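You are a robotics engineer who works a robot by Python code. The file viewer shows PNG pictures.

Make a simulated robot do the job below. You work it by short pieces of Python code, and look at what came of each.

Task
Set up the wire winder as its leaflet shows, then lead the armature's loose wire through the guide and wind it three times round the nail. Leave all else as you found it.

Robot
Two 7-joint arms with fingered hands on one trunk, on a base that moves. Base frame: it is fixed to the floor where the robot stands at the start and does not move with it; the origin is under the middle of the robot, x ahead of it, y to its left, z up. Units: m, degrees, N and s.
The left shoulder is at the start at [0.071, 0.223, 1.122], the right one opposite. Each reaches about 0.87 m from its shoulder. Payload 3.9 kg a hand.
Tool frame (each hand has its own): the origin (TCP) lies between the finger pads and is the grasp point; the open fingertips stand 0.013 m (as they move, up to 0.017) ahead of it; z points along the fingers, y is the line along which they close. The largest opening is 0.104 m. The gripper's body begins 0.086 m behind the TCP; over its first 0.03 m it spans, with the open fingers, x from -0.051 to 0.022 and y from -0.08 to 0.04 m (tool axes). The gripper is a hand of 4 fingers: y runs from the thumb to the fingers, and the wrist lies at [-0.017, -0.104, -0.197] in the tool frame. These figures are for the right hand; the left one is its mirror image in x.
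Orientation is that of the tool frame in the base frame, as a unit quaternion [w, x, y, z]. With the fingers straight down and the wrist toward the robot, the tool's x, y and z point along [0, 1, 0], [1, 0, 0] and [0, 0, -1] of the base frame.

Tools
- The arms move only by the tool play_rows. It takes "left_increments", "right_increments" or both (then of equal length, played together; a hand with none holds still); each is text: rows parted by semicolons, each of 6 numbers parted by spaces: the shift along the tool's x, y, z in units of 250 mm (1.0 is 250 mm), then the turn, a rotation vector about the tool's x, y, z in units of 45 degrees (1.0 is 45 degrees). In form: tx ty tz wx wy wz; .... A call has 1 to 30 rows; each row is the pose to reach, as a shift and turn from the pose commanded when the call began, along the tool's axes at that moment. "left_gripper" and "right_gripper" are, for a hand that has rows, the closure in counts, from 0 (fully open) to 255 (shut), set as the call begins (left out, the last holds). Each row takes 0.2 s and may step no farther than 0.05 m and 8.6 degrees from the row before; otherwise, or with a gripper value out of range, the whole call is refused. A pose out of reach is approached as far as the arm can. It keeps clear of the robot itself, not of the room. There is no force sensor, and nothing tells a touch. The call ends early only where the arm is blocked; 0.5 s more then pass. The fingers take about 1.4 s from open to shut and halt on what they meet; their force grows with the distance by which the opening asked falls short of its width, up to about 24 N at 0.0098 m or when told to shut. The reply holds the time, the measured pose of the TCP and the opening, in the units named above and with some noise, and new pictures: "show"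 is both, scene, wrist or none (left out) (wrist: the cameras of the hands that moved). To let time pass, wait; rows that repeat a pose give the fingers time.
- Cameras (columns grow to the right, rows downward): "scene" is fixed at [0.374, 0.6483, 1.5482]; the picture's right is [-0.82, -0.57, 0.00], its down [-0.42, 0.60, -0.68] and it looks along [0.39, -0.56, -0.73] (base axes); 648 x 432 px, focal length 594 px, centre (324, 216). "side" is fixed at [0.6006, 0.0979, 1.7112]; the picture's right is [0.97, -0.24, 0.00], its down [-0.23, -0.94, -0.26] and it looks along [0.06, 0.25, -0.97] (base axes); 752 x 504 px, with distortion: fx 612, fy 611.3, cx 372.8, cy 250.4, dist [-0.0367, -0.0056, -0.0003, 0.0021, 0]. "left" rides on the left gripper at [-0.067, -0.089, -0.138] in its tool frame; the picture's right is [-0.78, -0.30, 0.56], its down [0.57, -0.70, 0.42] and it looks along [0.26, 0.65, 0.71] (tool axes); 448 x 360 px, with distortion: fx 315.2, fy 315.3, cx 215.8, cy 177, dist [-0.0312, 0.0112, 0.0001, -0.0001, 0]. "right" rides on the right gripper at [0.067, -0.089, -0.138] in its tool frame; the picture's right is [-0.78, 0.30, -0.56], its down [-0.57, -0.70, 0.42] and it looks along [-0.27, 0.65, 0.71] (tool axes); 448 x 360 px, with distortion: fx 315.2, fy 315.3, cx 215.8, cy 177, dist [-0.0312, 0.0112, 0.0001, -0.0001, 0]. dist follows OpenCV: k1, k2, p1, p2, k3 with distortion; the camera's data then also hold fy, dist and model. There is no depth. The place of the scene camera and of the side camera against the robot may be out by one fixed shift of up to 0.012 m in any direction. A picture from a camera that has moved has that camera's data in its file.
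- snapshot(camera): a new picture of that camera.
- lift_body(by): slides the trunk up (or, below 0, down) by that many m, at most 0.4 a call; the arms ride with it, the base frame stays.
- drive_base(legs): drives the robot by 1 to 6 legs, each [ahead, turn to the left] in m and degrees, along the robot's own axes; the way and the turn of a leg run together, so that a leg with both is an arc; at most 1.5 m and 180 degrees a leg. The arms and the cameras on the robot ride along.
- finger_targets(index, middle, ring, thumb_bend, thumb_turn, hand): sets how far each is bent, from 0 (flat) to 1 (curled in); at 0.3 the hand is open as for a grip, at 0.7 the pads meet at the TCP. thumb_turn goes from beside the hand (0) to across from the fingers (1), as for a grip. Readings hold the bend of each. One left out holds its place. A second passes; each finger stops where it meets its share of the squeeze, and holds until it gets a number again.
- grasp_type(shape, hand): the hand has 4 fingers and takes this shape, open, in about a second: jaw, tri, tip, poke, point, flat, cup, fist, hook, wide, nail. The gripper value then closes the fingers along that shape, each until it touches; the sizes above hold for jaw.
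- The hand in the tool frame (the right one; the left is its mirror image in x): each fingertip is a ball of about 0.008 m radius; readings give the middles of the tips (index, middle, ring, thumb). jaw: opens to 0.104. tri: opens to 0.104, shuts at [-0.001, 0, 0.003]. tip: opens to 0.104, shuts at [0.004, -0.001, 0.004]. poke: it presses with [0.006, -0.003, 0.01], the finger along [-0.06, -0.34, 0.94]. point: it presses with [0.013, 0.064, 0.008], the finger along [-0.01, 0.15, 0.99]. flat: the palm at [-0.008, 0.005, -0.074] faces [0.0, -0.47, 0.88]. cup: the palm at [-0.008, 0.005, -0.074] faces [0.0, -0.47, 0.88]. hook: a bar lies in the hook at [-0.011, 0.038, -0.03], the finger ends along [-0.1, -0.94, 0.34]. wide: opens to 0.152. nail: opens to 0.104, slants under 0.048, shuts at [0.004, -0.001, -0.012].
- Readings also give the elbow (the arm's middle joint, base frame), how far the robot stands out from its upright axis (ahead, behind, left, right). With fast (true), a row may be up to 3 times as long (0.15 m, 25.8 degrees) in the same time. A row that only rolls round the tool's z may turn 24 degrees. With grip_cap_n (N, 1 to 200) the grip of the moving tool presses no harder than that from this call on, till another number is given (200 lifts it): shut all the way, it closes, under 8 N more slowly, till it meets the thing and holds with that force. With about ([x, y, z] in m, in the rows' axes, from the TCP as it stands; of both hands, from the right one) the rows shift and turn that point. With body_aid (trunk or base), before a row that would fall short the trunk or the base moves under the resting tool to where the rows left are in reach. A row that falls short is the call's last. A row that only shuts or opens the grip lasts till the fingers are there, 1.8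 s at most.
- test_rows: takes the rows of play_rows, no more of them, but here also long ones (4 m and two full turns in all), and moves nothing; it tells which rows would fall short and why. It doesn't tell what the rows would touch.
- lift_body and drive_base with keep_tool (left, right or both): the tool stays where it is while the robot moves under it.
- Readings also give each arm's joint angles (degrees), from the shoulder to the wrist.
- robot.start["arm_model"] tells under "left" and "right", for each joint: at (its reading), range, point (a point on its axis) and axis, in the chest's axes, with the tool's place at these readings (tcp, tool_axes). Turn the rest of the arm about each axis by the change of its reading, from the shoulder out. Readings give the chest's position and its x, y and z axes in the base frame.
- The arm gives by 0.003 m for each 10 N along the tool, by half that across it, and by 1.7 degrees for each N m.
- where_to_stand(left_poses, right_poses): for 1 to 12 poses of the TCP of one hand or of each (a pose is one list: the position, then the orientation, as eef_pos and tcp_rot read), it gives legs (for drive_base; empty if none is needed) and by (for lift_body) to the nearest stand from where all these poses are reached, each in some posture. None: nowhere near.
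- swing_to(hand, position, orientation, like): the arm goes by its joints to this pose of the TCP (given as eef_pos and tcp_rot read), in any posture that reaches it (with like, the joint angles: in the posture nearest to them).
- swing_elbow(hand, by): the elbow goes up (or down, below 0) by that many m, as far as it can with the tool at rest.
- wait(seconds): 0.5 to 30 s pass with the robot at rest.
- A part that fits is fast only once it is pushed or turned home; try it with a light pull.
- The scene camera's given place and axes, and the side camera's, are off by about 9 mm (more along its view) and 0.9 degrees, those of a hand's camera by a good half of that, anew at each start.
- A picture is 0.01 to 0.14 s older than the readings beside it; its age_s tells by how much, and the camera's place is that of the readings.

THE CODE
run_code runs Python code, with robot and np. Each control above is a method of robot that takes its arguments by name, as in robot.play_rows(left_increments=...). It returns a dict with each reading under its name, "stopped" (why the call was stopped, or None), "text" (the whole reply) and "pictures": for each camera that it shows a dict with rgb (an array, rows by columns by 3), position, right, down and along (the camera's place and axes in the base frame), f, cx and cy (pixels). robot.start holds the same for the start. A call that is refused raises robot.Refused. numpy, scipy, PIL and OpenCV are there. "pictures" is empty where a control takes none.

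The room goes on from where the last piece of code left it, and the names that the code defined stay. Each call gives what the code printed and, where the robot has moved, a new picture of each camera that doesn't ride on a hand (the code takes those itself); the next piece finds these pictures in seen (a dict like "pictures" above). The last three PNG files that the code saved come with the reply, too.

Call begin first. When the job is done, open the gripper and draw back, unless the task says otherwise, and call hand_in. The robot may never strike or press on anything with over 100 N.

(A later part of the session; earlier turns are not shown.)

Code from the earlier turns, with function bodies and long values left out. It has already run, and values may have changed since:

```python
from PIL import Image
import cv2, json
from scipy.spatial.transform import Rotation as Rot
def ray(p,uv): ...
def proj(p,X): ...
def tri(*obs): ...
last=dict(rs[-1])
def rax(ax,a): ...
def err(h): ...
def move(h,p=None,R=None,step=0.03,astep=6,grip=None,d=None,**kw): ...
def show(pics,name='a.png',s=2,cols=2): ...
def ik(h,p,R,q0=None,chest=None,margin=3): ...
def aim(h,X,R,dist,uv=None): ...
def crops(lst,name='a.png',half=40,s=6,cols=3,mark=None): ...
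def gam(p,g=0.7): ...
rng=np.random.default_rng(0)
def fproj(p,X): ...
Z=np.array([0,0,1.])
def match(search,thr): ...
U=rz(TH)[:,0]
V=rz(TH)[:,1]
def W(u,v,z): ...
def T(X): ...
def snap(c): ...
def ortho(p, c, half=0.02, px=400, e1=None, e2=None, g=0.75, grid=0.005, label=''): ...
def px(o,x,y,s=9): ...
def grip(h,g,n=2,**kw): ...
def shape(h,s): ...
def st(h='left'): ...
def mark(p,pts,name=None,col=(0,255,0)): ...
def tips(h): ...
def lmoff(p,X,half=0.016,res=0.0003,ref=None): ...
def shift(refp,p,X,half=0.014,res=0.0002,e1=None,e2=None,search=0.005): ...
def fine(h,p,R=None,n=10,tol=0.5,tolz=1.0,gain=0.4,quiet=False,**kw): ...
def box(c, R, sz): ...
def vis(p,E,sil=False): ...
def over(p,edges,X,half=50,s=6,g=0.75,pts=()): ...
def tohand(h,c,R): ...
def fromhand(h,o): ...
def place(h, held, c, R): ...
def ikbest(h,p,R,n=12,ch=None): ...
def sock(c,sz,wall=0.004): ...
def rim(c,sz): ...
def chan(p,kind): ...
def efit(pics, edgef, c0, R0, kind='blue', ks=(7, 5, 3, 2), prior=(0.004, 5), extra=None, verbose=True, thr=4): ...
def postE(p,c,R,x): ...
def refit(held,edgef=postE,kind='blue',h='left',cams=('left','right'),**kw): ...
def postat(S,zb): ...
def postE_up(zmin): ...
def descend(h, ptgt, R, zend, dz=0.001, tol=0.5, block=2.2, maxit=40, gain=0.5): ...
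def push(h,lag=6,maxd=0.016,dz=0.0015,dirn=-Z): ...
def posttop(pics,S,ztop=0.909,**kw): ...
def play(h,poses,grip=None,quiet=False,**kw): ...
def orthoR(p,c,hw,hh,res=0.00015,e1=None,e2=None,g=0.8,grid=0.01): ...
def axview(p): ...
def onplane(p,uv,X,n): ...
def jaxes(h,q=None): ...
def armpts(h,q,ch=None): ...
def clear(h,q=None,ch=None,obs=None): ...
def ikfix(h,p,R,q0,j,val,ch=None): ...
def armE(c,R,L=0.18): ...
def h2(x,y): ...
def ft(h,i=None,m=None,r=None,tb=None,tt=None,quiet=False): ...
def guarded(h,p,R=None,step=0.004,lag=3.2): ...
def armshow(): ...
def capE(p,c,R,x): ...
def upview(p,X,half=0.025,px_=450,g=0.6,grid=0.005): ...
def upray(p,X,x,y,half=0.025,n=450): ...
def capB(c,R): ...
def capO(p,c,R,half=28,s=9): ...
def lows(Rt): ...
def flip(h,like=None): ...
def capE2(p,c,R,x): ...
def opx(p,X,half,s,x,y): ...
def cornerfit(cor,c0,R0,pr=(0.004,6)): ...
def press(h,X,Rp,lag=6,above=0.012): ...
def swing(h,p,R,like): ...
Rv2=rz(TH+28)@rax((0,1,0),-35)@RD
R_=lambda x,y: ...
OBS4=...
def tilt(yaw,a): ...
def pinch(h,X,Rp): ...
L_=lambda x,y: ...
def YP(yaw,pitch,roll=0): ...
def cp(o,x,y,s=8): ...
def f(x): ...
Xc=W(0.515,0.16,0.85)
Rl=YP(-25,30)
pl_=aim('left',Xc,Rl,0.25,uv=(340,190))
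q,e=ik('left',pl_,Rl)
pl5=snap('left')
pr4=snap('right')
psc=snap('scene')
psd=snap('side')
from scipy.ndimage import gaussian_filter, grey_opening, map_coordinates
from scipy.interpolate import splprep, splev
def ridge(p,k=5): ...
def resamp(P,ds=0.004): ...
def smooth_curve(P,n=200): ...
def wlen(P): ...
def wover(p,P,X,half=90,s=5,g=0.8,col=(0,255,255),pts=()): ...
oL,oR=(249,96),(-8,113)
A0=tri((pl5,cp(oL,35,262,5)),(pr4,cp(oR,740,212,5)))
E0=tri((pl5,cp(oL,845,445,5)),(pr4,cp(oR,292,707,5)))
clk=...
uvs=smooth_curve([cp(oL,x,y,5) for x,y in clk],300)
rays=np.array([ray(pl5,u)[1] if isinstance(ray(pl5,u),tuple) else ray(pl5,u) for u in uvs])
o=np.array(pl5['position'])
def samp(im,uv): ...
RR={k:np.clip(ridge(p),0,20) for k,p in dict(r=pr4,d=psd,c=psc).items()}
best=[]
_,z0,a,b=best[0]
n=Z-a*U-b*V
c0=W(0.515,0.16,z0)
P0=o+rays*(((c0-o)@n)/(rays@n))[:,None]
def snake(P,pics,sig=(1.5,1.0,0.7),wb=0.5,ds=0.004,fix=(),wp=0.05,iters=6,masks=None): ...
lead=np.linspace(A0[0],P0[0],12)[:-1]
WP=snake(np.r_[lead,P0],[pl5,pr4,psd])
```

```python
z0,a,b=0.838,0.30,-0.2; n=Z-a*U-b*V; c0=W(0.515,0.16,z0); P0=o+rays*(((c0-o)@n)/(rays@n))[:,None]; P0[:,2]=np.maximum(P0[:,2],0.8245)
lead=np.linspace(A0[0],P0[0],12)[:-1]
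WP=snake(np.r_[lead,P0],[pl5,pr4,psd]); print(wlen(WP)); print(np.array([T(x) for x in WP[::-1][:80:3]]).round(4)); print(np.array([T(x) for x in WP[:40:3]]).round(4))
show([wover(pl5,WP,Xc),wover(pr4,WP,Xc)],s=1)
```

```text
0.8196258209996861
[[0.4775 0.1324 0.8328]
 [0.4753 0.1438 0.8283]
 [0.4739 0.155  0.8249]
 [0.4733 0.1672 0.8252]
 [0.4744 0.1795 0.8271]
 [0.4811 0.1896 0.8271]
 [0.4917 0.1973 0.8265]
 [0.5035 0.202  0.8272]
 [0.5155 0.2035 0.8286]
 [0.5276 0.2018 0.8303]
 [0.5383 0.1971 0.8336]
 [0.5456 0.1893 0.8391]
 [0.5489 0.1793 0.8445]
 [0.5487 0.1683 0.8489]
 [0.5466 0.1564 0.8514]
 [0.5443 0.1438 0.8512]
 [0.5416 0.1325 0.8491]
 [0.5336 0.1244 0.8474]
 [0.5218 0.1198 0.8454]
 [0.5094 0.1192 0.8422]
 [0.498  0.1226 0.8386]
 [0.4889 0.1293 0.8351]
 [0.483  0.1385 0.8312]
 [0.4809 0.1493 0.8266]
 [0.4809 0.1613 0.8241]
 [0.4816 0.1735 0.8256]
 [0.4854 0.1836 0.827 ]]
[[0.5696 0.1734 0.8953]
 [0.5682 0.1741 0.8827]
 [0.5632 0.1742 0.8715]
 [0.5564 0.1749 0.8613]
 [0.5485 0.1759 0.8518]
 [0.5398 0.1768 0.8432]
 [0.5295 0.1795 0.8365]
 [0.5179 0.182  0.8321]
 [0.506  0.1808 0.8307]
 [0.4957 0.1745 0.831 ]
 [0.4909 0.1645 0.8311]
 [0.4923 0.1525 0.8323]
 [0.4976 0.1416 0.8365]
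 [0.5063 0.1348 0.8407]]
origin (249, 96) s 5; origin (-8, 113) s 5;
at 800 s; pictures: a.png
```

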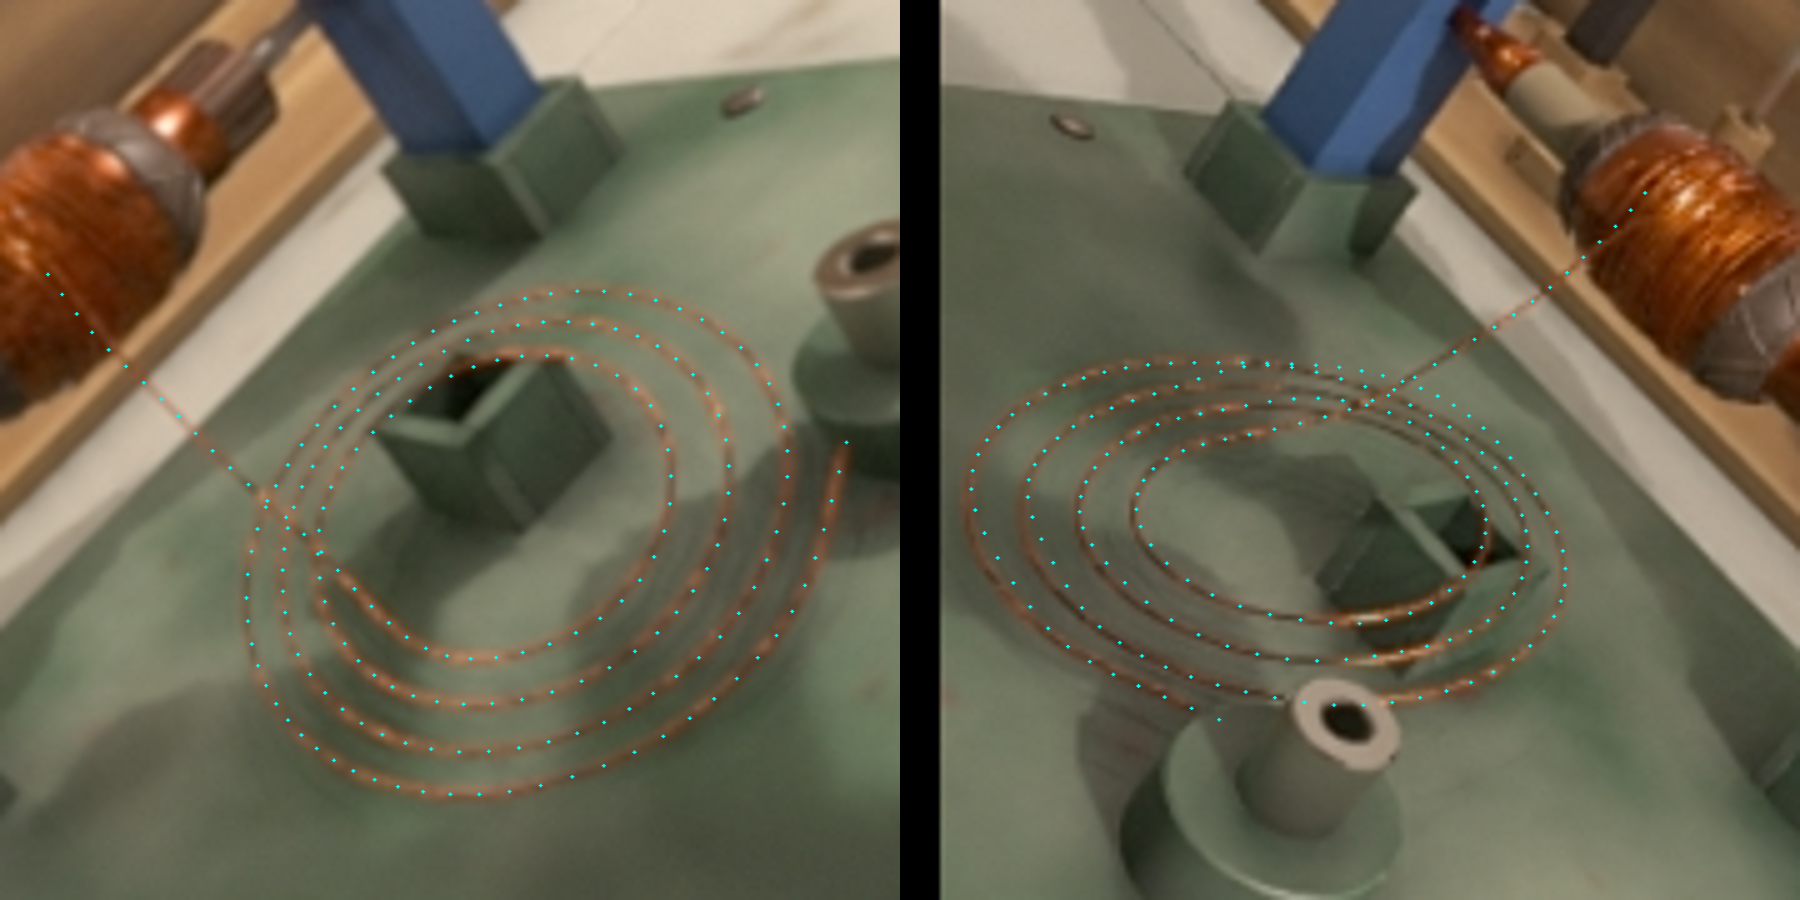

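```python
AX=W(0.590,0.1615,0.889)
for ang in (60,80,100):
    Rr=rax(V,ang); Q=np.array([T(AX+Rr@(x-AX)) for x in WP]); print(ang,'tip',Q[-1].round(3),'-40mm',Q[-11].round(3),'range',Q[15:].min(0).round(3),Q[15:].max(0).round(3))
move('right',W(0.52,0.04,1.0),YP(80,25))
shape('right','poke'); print(np.array(last['right_fingertips']))
Rk=YP(90,28); tipk=np.array(last['right_fingertips'][0])
def pk(th,r,v=0.150): return W(0.590+r*np.sin(np.radians(th)),v,0.889+r*np.cos(np.radians(th)))-Rk@tipk
for th in (-35,0,35):
    q,e=ik('right',pk(th,0.026),Rk); print(q.round(0),e,clear('right',q,obs=OBS4),[T(pk(th,0.026)+Rk@np.array(t)).round(3) for t in last['right_fingertips']])
# armature profile
show([ortho(pl5,AX,half=0.06,px=600,e1=-V,e2=np.cross((AX-pl5['position'])/np.linalg.norm(AX-pl5['position']),-V)/np.linalg.norm(np.cross((AX-pl5['position'])/np.linalg.norm(AX-pl5['position']),-V)),grid=0.01),ortho(psd,AX,half=0.06,px=600,grid=0.01)],s=1)
```

```text
60 tip [0.485 0.132 0.958] -40mm [0.477 0.171 0.959] range [0.476 0.119 0.902] [0.536 0.203 0.959]
80 tip [0.515 0.132 0.99 ] -40mm [0.508 0.171 0.993] range [0.506 0.119 0.922] [0.545 0.203 0.993]
100 tip [0.554 0.132 1.01 ] -40mm [0.548 0.171 1.015] range [0.543 0.119 0.936] [0.561 0.203 1.015]
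right uvz [0.5218 0.0415 0.9982] err mm [ 1.8  1.5 -1.8] deg [-0.3  0.1 -0.1] w 0.0335
[[ 0.006  -0.0079  0.0002]
 [-0.0105 -0.0039 -0.0412]
 [-0.03   -0.007  -0.0511]
 [ 0.0176  0.0023 -0.0342]]
[ 69.  13. -58.  65. 115. -48. -58.] 0.0013734958843531614 0.07362462164583458 [array([0.575, 0.15 , 0.91 ]), array([0.592, 0.134, 0.949]), array([0.611, 0.127, 0.956]), array([0.563, 0.143, 0.945])]
[ 72.  11. -58.  59. 118. -50. -62.] 0.0015308520171486704 0.07807316633255493 [array([0.59 , 0.15 , 0.915]), array([0.606, 0.134, 0.953]), array([0.626, 0.127, 0.961]), array([0.578, 0.143, 0.95 ])]
[ 72.   6. -53.  50. 116. -54. -65.] 0.0014395680226695943 0.07508788344909825 [array([0.605, 0.15 , 0.91 ]), array([0.621, 0.134, 0.949]), array([0.641, 0.127, 0.956]), array([0.593, 0.143, 0.945])]
at 804 s; pictures: scene, side, a.png
```

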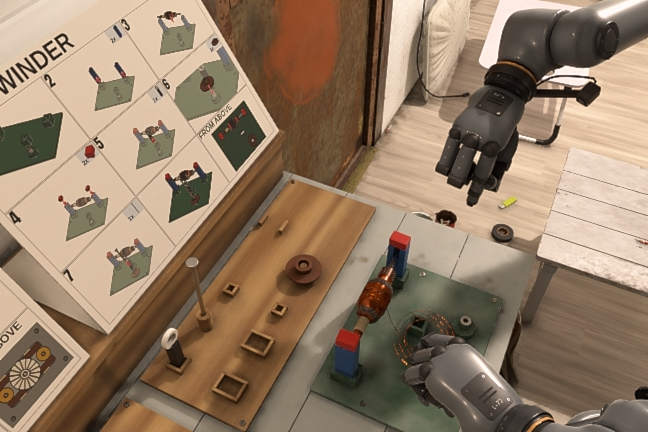

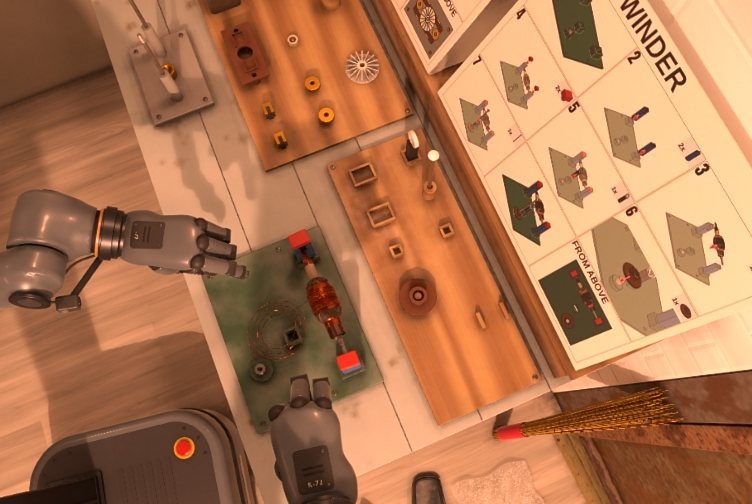

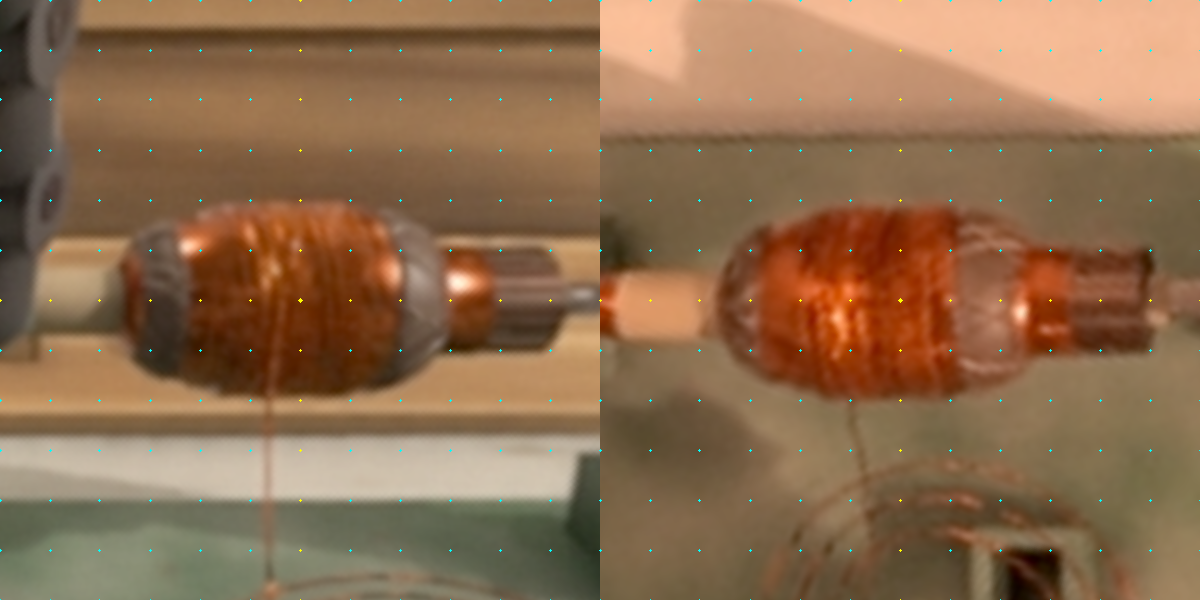

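```python
move('left',W(0.50,0.30,0.95),YP(-28,38)); print(last['left_joint angles'],clear('left',obs=OBS4))
VS=0.153
move('right',pk(-30,0.026,VS)+Z*0.06,Rk)
move('right',pk(-30,0.036,VS),Rk,step=0.012)
def ipol(h='right'):
    t=T(tips(h)[0]); du,dz=t[0]-0.590,t[2]-0.889; return np.degrees(np.arctan2(du,dz)),np.hypot(du,dz)*1000,t[1]
for r in (0.032,0.030,0.029,0.028,0.027,0.026,0.025):
    move('right',pk(-30,r,VS),Rk,quiet=True); print(r,np.round(ipol(),3),np.round(T(err('right')[0]),1),np.round(np.array(last['right_fingertips'][0])*1000,1))
    if ipol()[1]-r*1000>1.2: break
pl5=snap('left'); pr4=snap('right'); show([pl5,pr4],s=2)
```

```text
left uvz [0.4989 0.3027 0.9491] err mm [-1.1  2.7 -0.9] deg [ 0.  -0.   0.1] w 0.0387
[-35.9, 37.7, 28.5, 138.7, 78.3, -36.7, -25.7] 0.10348702636751902
right uvz [0.5858 0.16   0.9727] err mm [ 2.8  0.1 -2.7] deg [-0.6  0.3  0. ] w 0.0
right uvz [0.5794 0.1599 0.9203] err mm [ 1.4  0.1 -3.8] deg [-0.4  0.4 -0.2] w 0.0
0.032 [-31.28   29.084   0.151] [ 1.1  1.  -3. ] [  6.2 -10.1  -1. ]
0.03 [-30.921  26.611   0.15 ] [ 1.   0.6 -3.4] [  5.6 -10.9  -1.5]
0.029 [-30.923  25.322   0.153] [ 1.5  1.6 -2.9] [ 6.  -9.9 -0.2]
0.028 [-34.857  24.157   0.152] [ 0.2  1.1 -3.9] [ 6.  -9.9 -0.2]
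0.027 [-31.289  25.616   0.153] [ 0.1  1.  -1.9] [ 5.9 -8.6 -0.5]
0.026 [-28.846  23.994   0.155] [ 1.   0.4 -1.4] [ 5.5 -6.2  1.3]
0.025 [-30.269  25.402   0.159] [ 0.7  0.1 -1.3] [ 7.  -2.1  1.5]
at 813 s; pictures: scene, side, a.png
```

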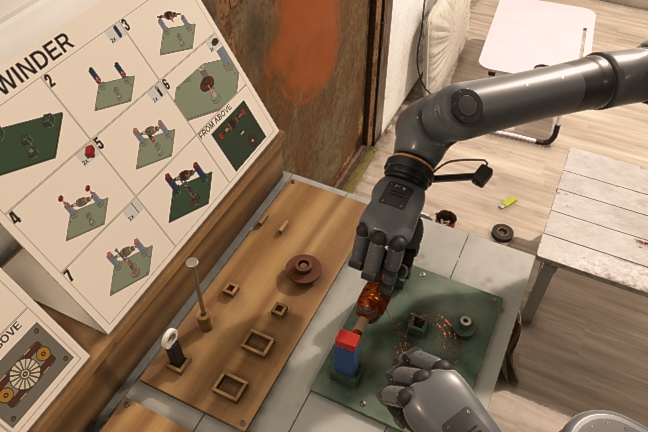

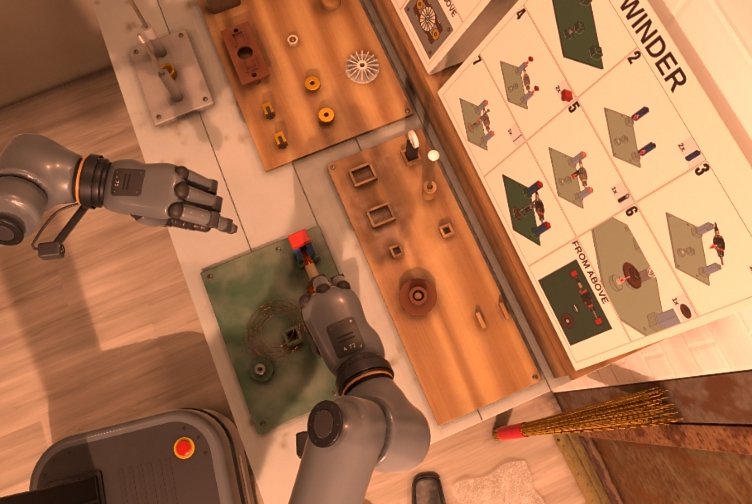

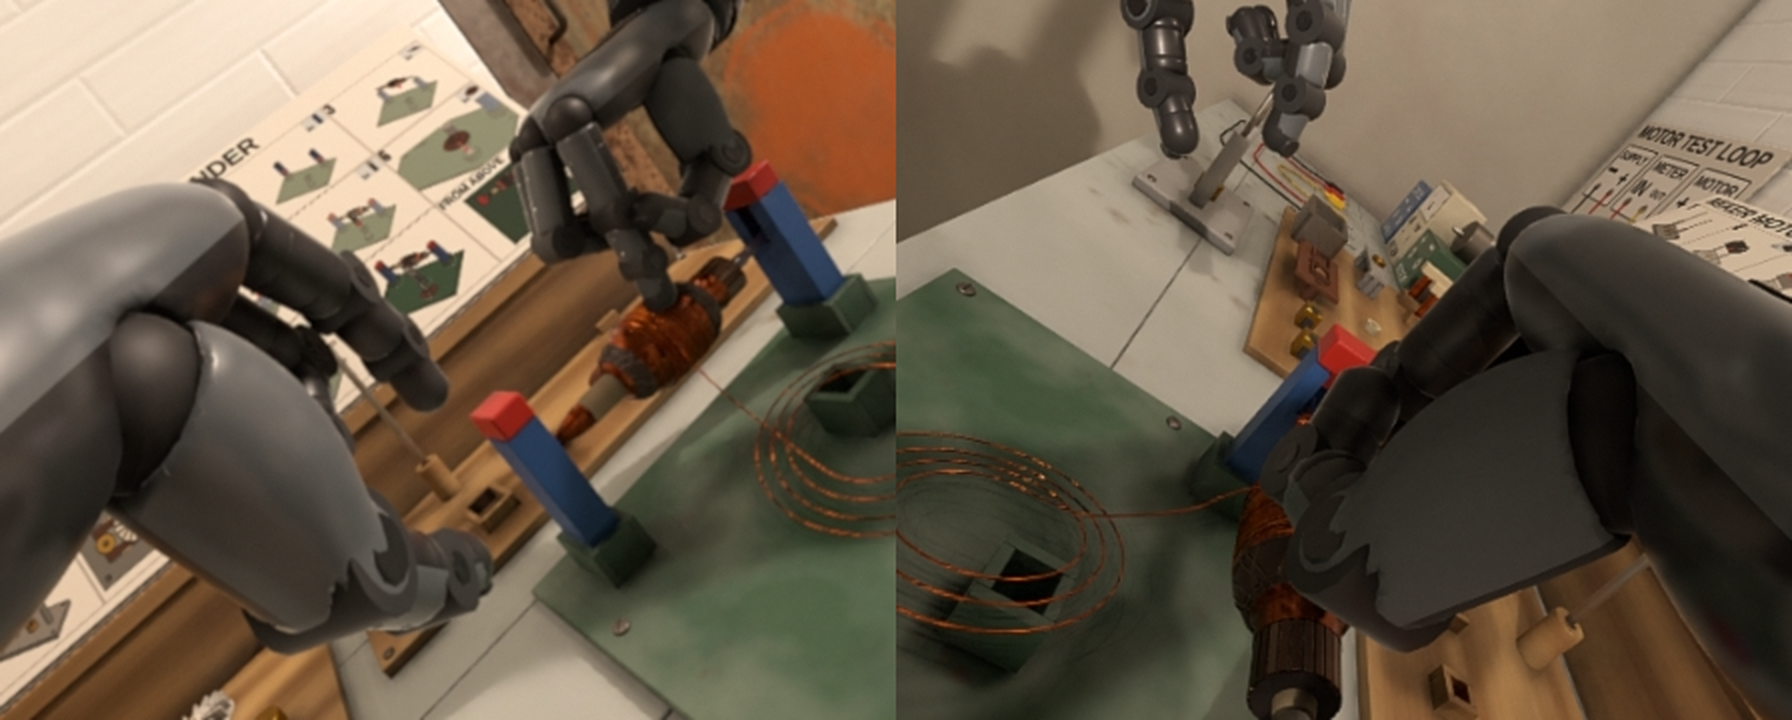

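```python
move('right',pk(-30,0.0275,VS-0.002),Rk,quiet=True); print(np.round(ipol(),3),np.round(T(err('right')[0]),1))
for th in (-25,-20,-15,-10,-5):
    move('right',pk(th,0.0275,VS-0.002),Rk,quiet=True); print(th,np.round(ipol(),3),np.round(T(err('right')[0]),1),np.round(np.array(last['right_fingertips'][0])*1000,1))
pl5=snap('left'); pr4=snap('right'); show([pl5,pr4],s=2)
```

```text
[-30.105  26.966   0.162] [ 1.4  1.2 -2. ]
-25 [-27.566  24.765   0.161] [ 2.2  1.5 -4.5] [8.  0.2 2.8]
-20 [-20.78  26.69   0.16] [ 2.   0.6 -2.4] [8.  0.2 2.8]
-15 [-16.13  25.86   0.16] [ 1.9  1.  -3.2] [8.  0.2 2.8]
-10 [-14.651  25.813   0.161] [ 0.3  1.4 -3.7] [8.  0.2 2.8]
-5 [-8.326 25.34   0.162] [ 0.7  2.3 -3.9] [8.  0.2 2.8]
at 821 s; pictures: scene, side, a.png
```

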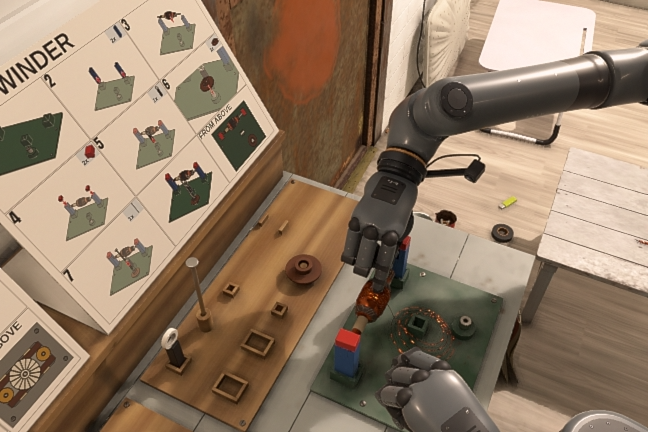

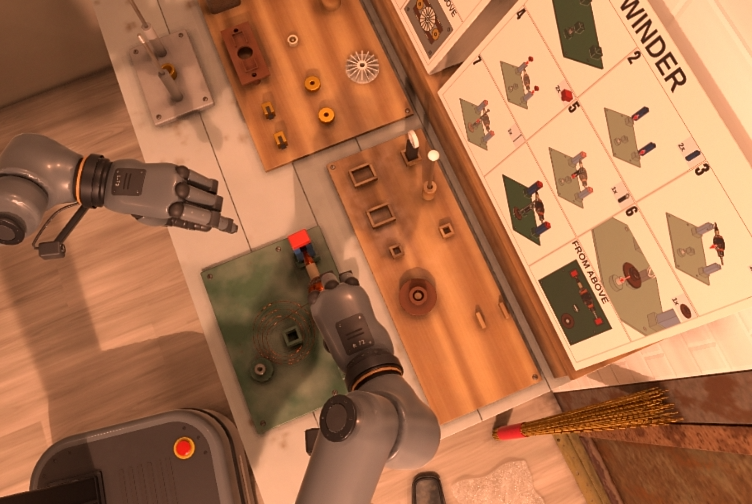

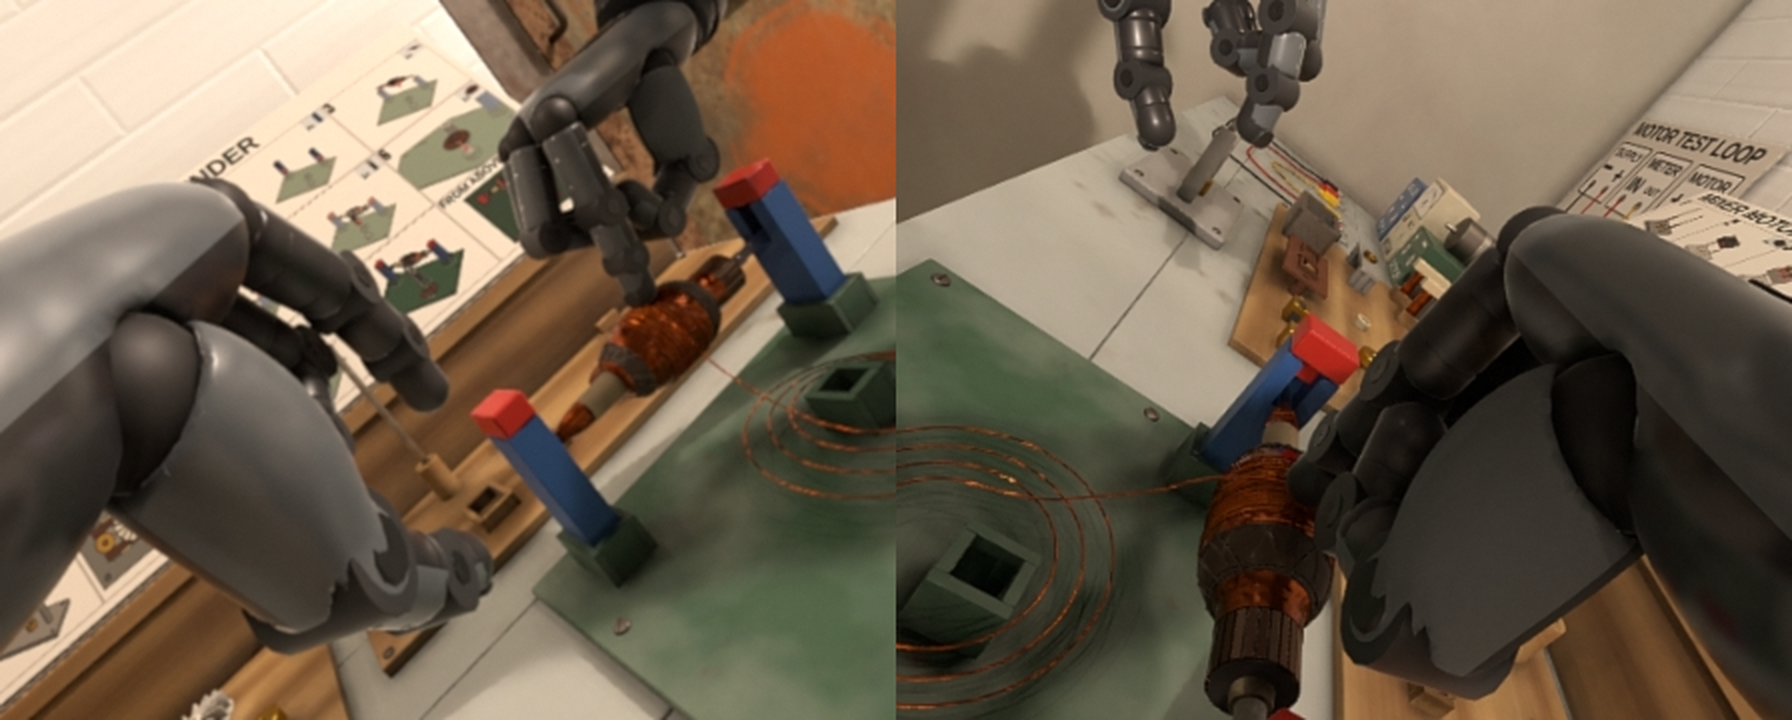

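```python
Rl=YP(-45,45); pl_=aim('left',W(0.52,0.16,0.92),Rl,0.29,uv=(325,190)); q,e=ik('left',pl_,Rl); print(T(pl_),q.round(0),e,clear('left',q,obs=OBS4))
if e<1 and clear('left',q,obs=OBS4)>0.02: move('left',pl_,Rl)
for th in (0,5,10,15,20):
    move('right',pk(th,0.0275,VS-0.003),Rk,quiet=True); print(th,np.round(ipol(),3),np.round(T(err('right')[0]),1),np.round(np.array(last['right_fingertips'][0])*1000,1))
pl5=snap('left'); pr4=snap('right'); show([pl5,pr4],s=2)
```

```text
[0.4793 0.2868 0.9648] [-28.  31.  37. 131. 107. -57. -52.] 0.0003690081298462889 0.0689194209861049
left uvz [0.4792 0.2875 0.9625] err mm [-0.1  0.7 -2.3] deg [-0.1 -0.1 -0.1] w 0.0387
0 [-3.788 25.032  0.159] [ 0.4  0.5 -4.1] [8.  0.2 2.8]
5 [ 2.72  25.406  0.16 ] [ 0.8  1.4 -3.6] [8.  0.2 2.8]
10 [ 7.827 25.697  0.16 ] [ 0.7  1.1 -3.2] [8.  0.2 2.8]
15 [12.076 25.817  0.159] [ 0.3  1.  -2.8] [8.  0.2 2.8]
20 [21.321 24.758  0.159] [ 1.6  0.7 -4.3] [8.  0.2 2.8]
at 826 s; pictures: scene, side, a.png
```

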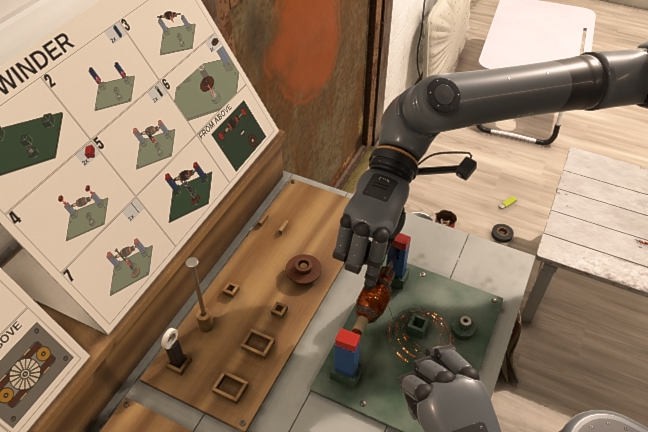

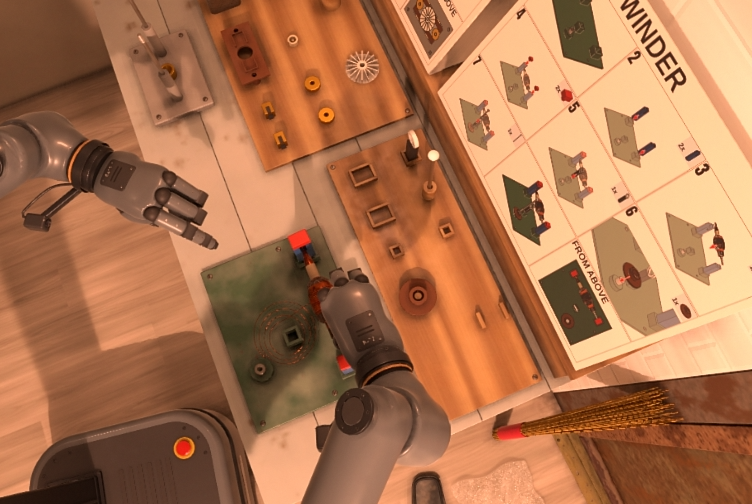

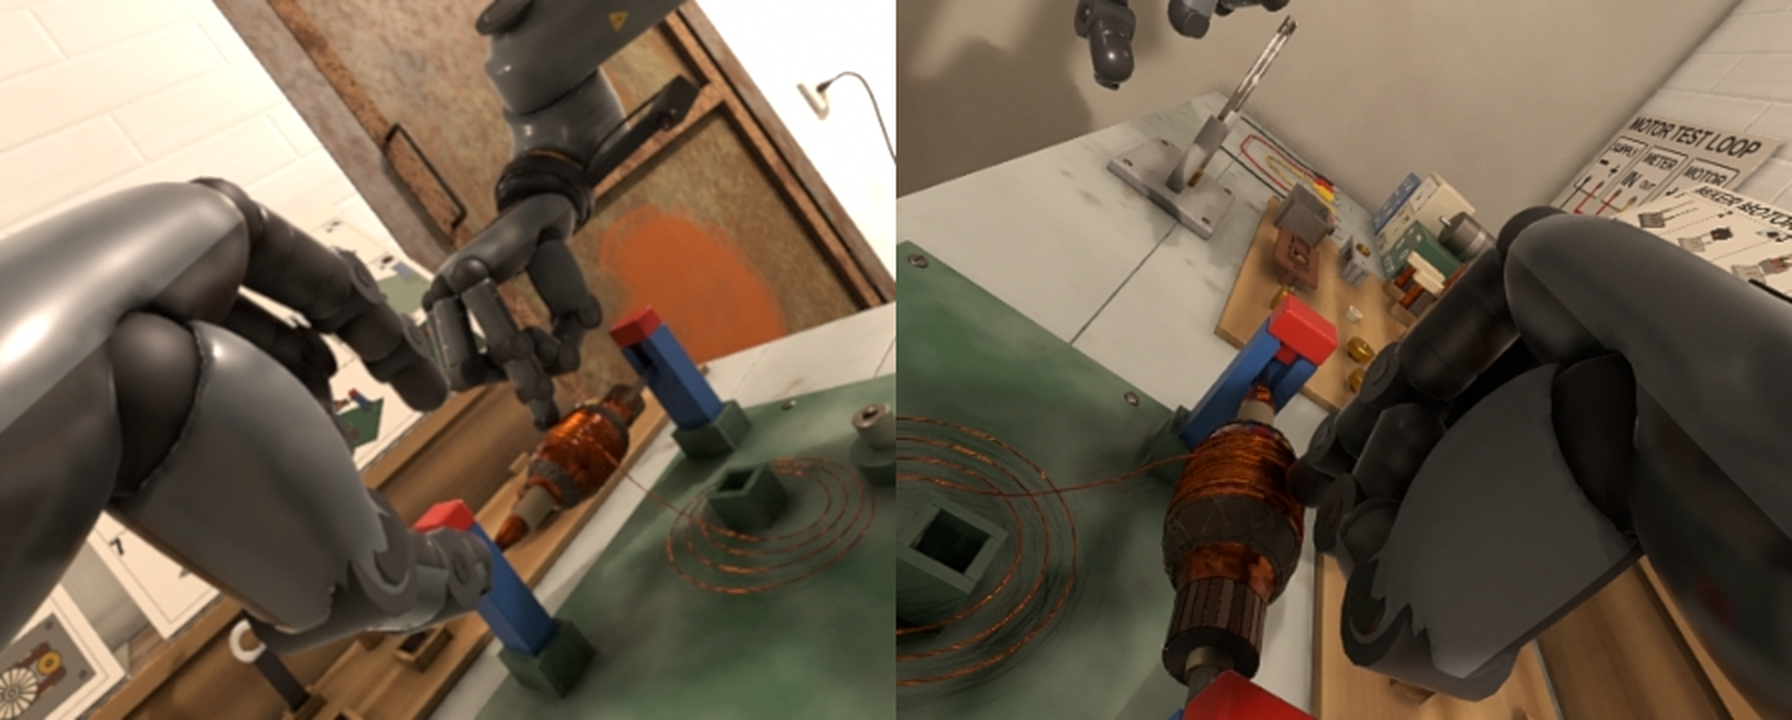

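```python
Xc=W(0.545,0.16,0.85); psc=snap('scene'); psd=snap('side')
crops([(gam(pl5,0.8),Xc),(gam(pr4,0.8),W(0.56,0.16,0.86))],half=90,s=5,cols=2)
crops([(psc,Xc),(psd,Xc)],name='b.png',half=55,s=8,cols=2)
```

```text
crop origin 255 160; crop origin 11 173; 
crop origin 349 271; crop origin 242 265;
at 826 s; pictures: a.png, b.png
```

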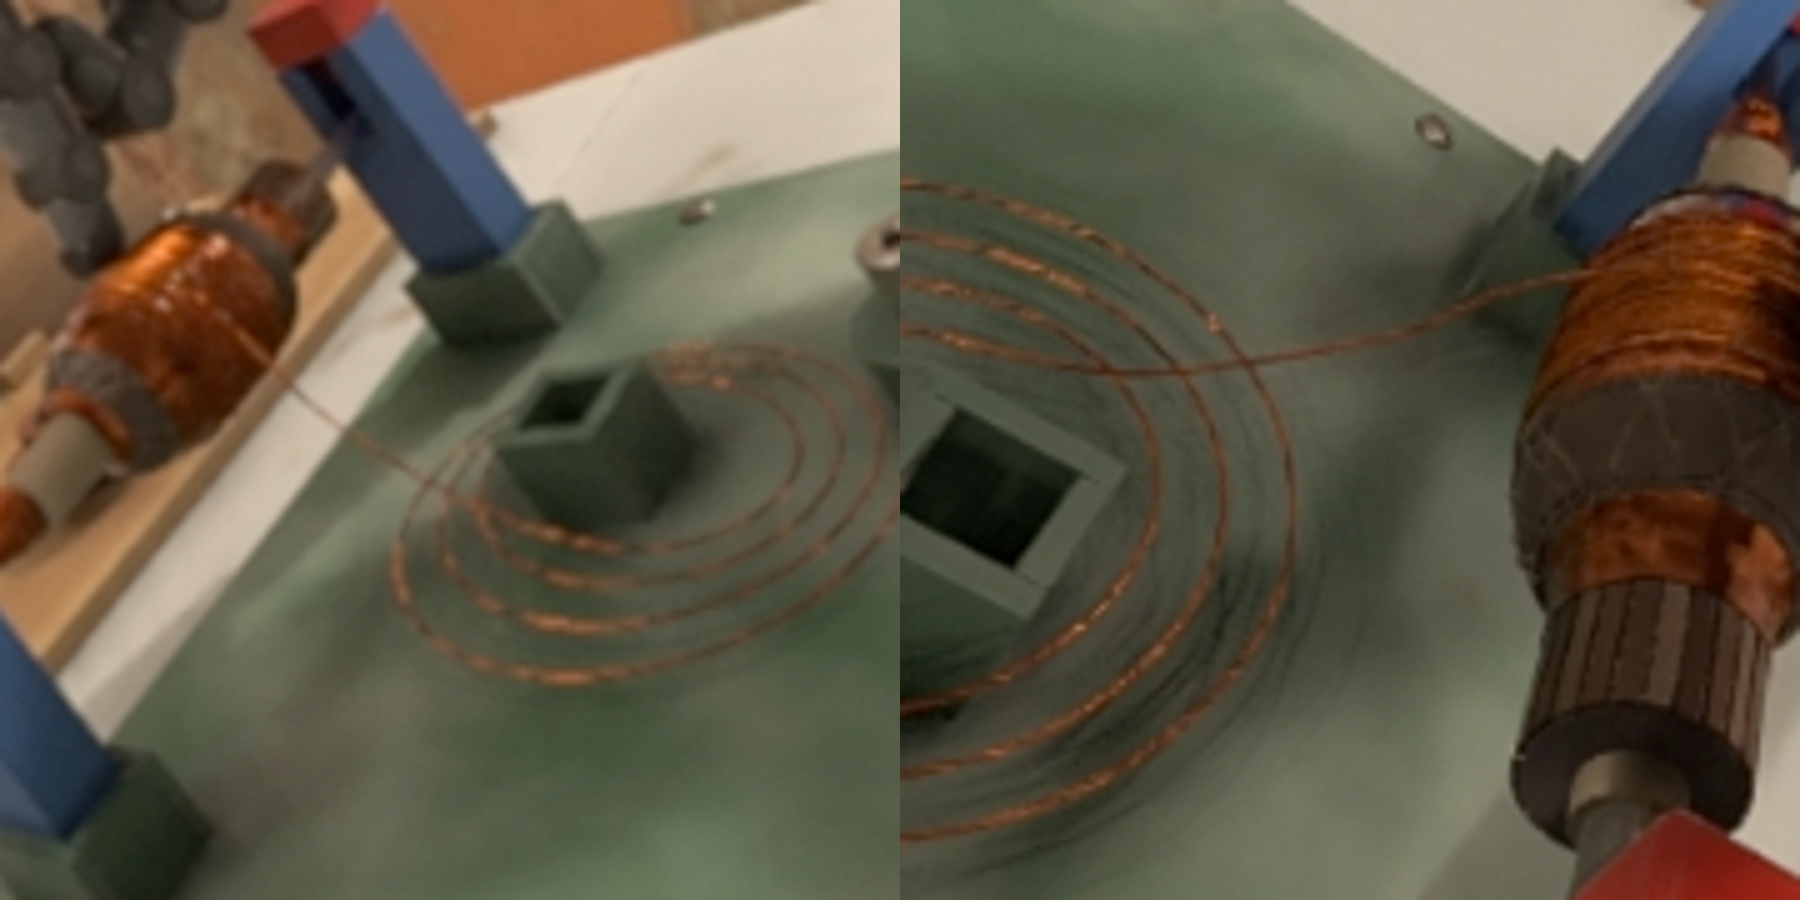

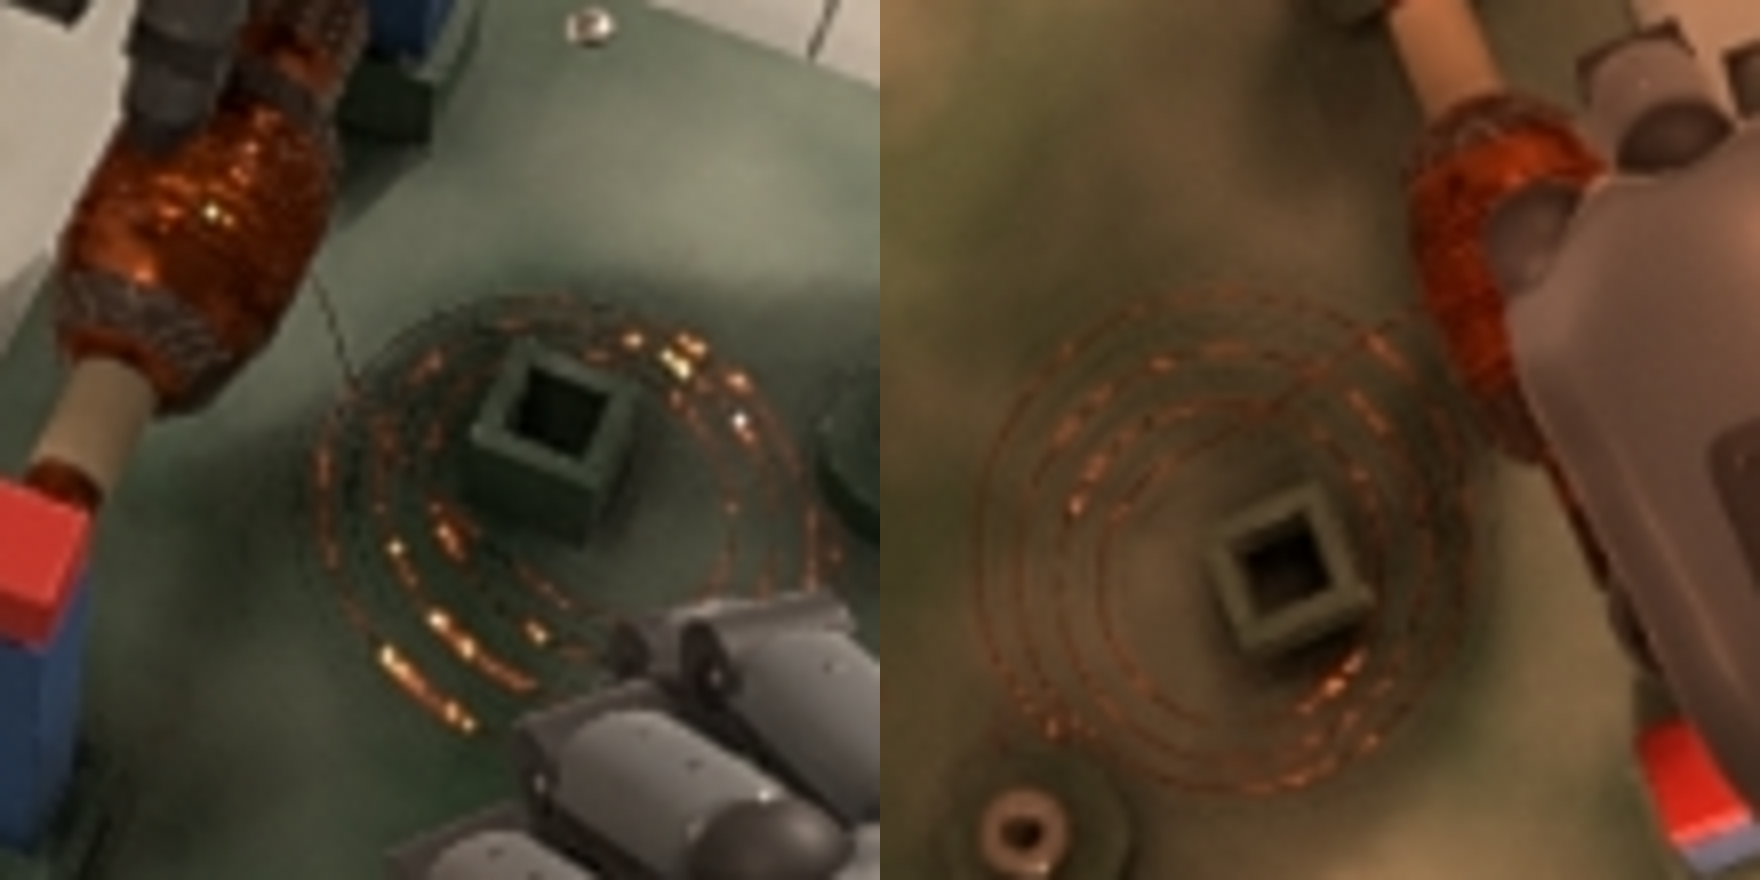

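```python
move('right',pk(20,0.036,VS-0.003),Rk,step=0.003,quiet=True); move('right',d=Z*0.07-V*0.03)
shape('right','tip'); grip('right',160)
Xc=W(0.525,0.155,0.84)
pv=aim('right',Xc,Rv2,0.27,uv=(125,190)); print(T(pv))
move('right',W(0.52,0.05,0.99),Rv2); move('right',pv,Rv2)
Rl=YP(-25,30); pl_=aim('left',Xc,Rl,0.25,uv=(340,190)); move('left',pl_+Z*0.01,Rl)
pl5=snap('left'); pr4=snap('right'); psc=snap('scene'); psd=snap('side')
show([wover(pl5,None,Xc),wover(pr4,None,Xc)],s=1)
```

```text
right uvz [0.6099 0.1281 0.9924] err mm [ 1.6  1.2 -4.3] deg [-0.5  0.3 -0.2] w 0.0
[0.4676 0.0671 0.8889]
right uvz [0.5216 0.0511 0.9901] err mm [1.6 1.1 0.1] deg [-0.4  0.1 -0.1] w 0.0387
right uvz [0.4686 0.0684 0.8864] err mm [ 1.   1.3 -2.5] deg [-0.4  0.3  0.1] w 0.0387
left uvz [0.4958 0.2462 0.9078] err mm [ 0.4 -0.1 -0.6] deg [-0.1 -0.   0.2] w 0.0387
origin (253, 106) s 5; origin (38, 102) s 5;
at 836 s; pictures: scene, side, a.png
```

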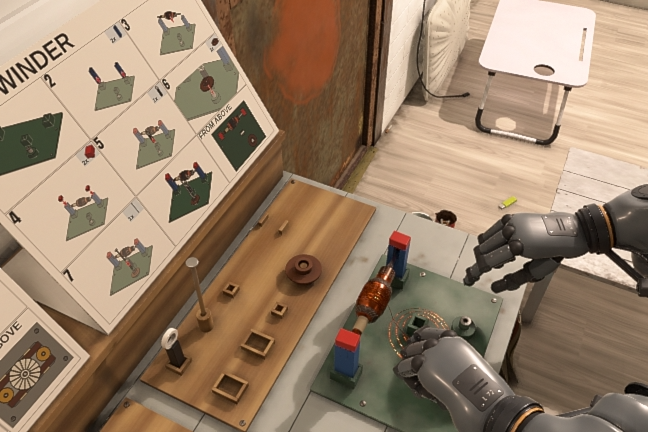

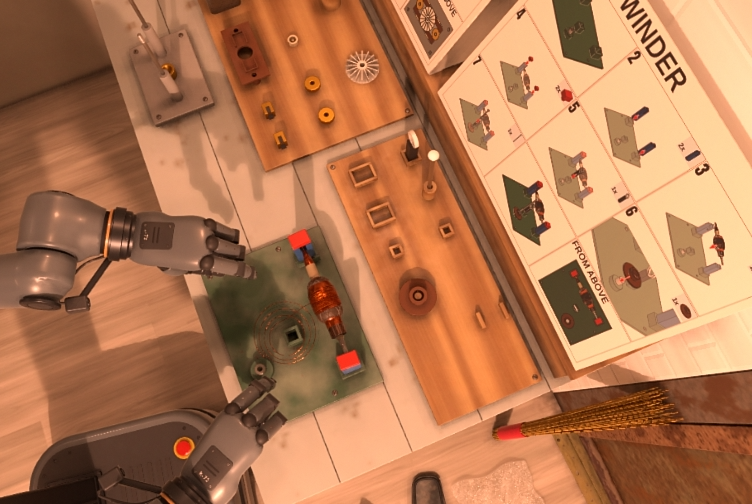

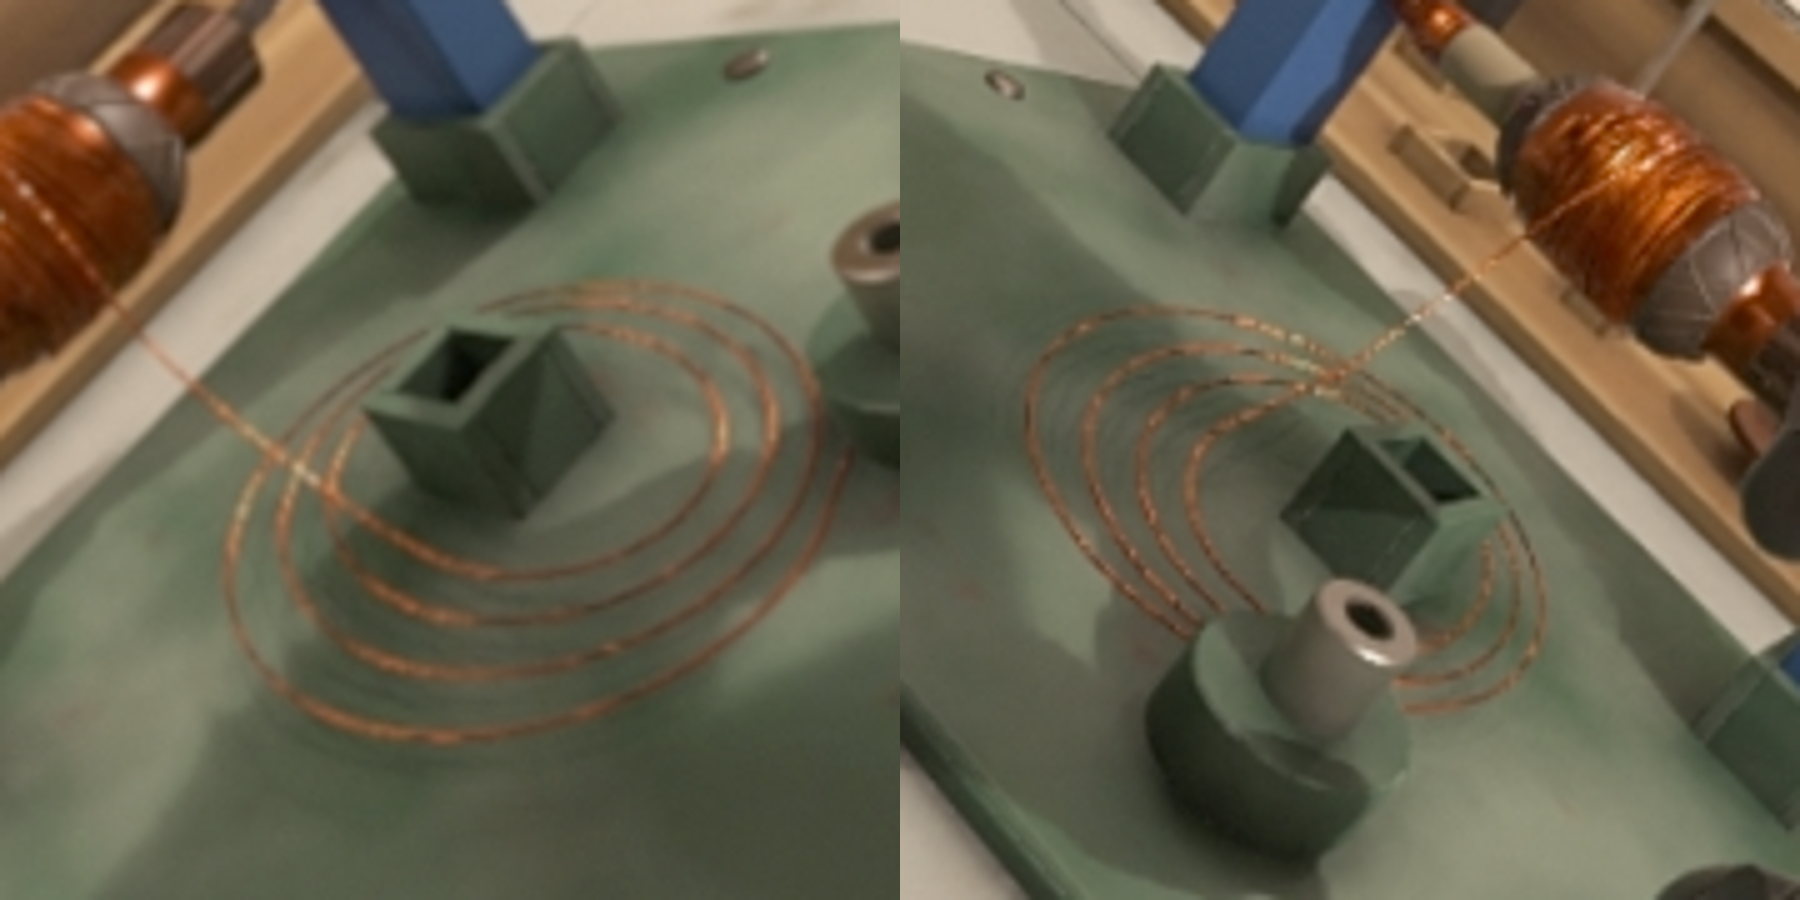

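```python
from scipy.optimize import minimize
WP0=WP.copy()
# flat template from the first fit
cc=WP0[22:].mean(0); _,_,Vt=np.linalg.svd(WP0[22:]-cc); nn=Vt[2]*np.sign(Vt[2][2]); TMP=(WP0[22:]-cc)-np.outer((WP0[22:]-cc)@nn,nn); TMP=TMP@Rot.align_vectors([Z],[nn])[0].as_matrix().T
def rigid(TMP,pics,c0,n=40,sp=0.008,sa=15,R0=np.eye(3)):
    RI=[np.clip(ridge(p),0,15) for p in pics]; out=[]
    B=[[gaussian_filter(r,s) for r in RI] for s in (3,1.2)]
    def P(x): return c0+x[:3]/1000+(TMP*(1+x[6]/100))@(Rot.from_rotvec(np.radians(x[3:6])).as_matrix()@R0).T
    for k in range(n):
        x=np.r_[rng.normal(0,sp*1000,3)*[1,1,.5],rng.normal(0,sa,3),0]
        for b in B:
            s=minimize(lambda x:-sum(samp(r,fproj(p,P(x))).mean() for r,p in zip(b,pics))+0.002*x[6]**2,x,method='Powell',options=dict(xtol=0.1,ftol=1e-3,maxfev=600)); x=s.x
        out.append((s.fun,x))
    out.sort(key=lambda a:a[0]); print([round(o[0],2) for o in out[:6]],out[0][1].round(1)); return P(out[0][1])
Pc=rigid(TMP,[pl5,pr4,psd],W(0.525,0.152,0.834),n=25)
lead=np.linspace(W(0.577,0.168,0.904),Pc[0],14)[:-1]
WP=snake(np.r_[lead,Pc],[pl5,pr4,psd]); print(wlen(WP)); print(np.array([T(x) for x in WP[::-1][:80:4]]).round(4)); print(np.array([T(x) for x in WP[:40:3]]).round(4))
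show([wover(pl5,WP,Xc),wover(pr4,WP,Xc)],s=1)
```

```text
[np.float64(-18.49), np.float64(-18.47), np.float64(-18.07), np.float64(-18.05), np.float64(-18.01), np.float64(-17.86)] [  -2.3   -2.7   -2.3    7.6   -2.  -106.9   -6.1]
0.7671128506239419
[[0.5047 0.185  0.8316]
 [0.5213 0.1876 0.8337]
 [0.5363 0.1835 0.8356]
 [0.5474 0.1743 0.8374]
 [0.5538 0.1608 0.8396]
 [0.5577 0.1454 0.8384]
 [0.5589 0.1315 0.8359]
 [0.549  0.1191 0.8335]
 [0.5352 0.1118 0.8288]
 [0.5208 0.1129 0.8285]
 [0.5047 0.1186 0.8288]
 [0.4901 0.1249 0.8288]
 [0.4831 0.1377 0.8272]
 [0.4823 0.154  0.8262]
 [0.4872 0.1705 0.8283]
 [0.4995 0.1826 0.8311]
 [0.5127 0.1822 0.8339]
 [0.5295 0.1767 0.8355]
 [0.546  0.1741 0.8344]
 [0.554  0.1612 0.8329]]
[[0.58   0.169  0.9017]
 [0.5738 0.164  0.8924]
 [0.5658 0.1584 0.8851]
 [0.5585 0.1537 0.8768]
 [0.552  0.1506 0.8662]
 [0.5479 0.1474 0.8534]
 [0.5467 0.1444 0.8408]
 [0.5467 0.1472 0.8335]
 [0.545  0.1571 0.8334]
 [0.5369 0.1666 0.8359]
 [0.5239 0.1702 0.836 ]
 [0.5109 0.1691 0.8329]
 [0.5014 0.1631 0.8299]
 [0.4962 0.1532 0.8275]]
origin (253, 106) s 5; origin (38, 102) s 5;
at 836 s; pictures: a.png
```

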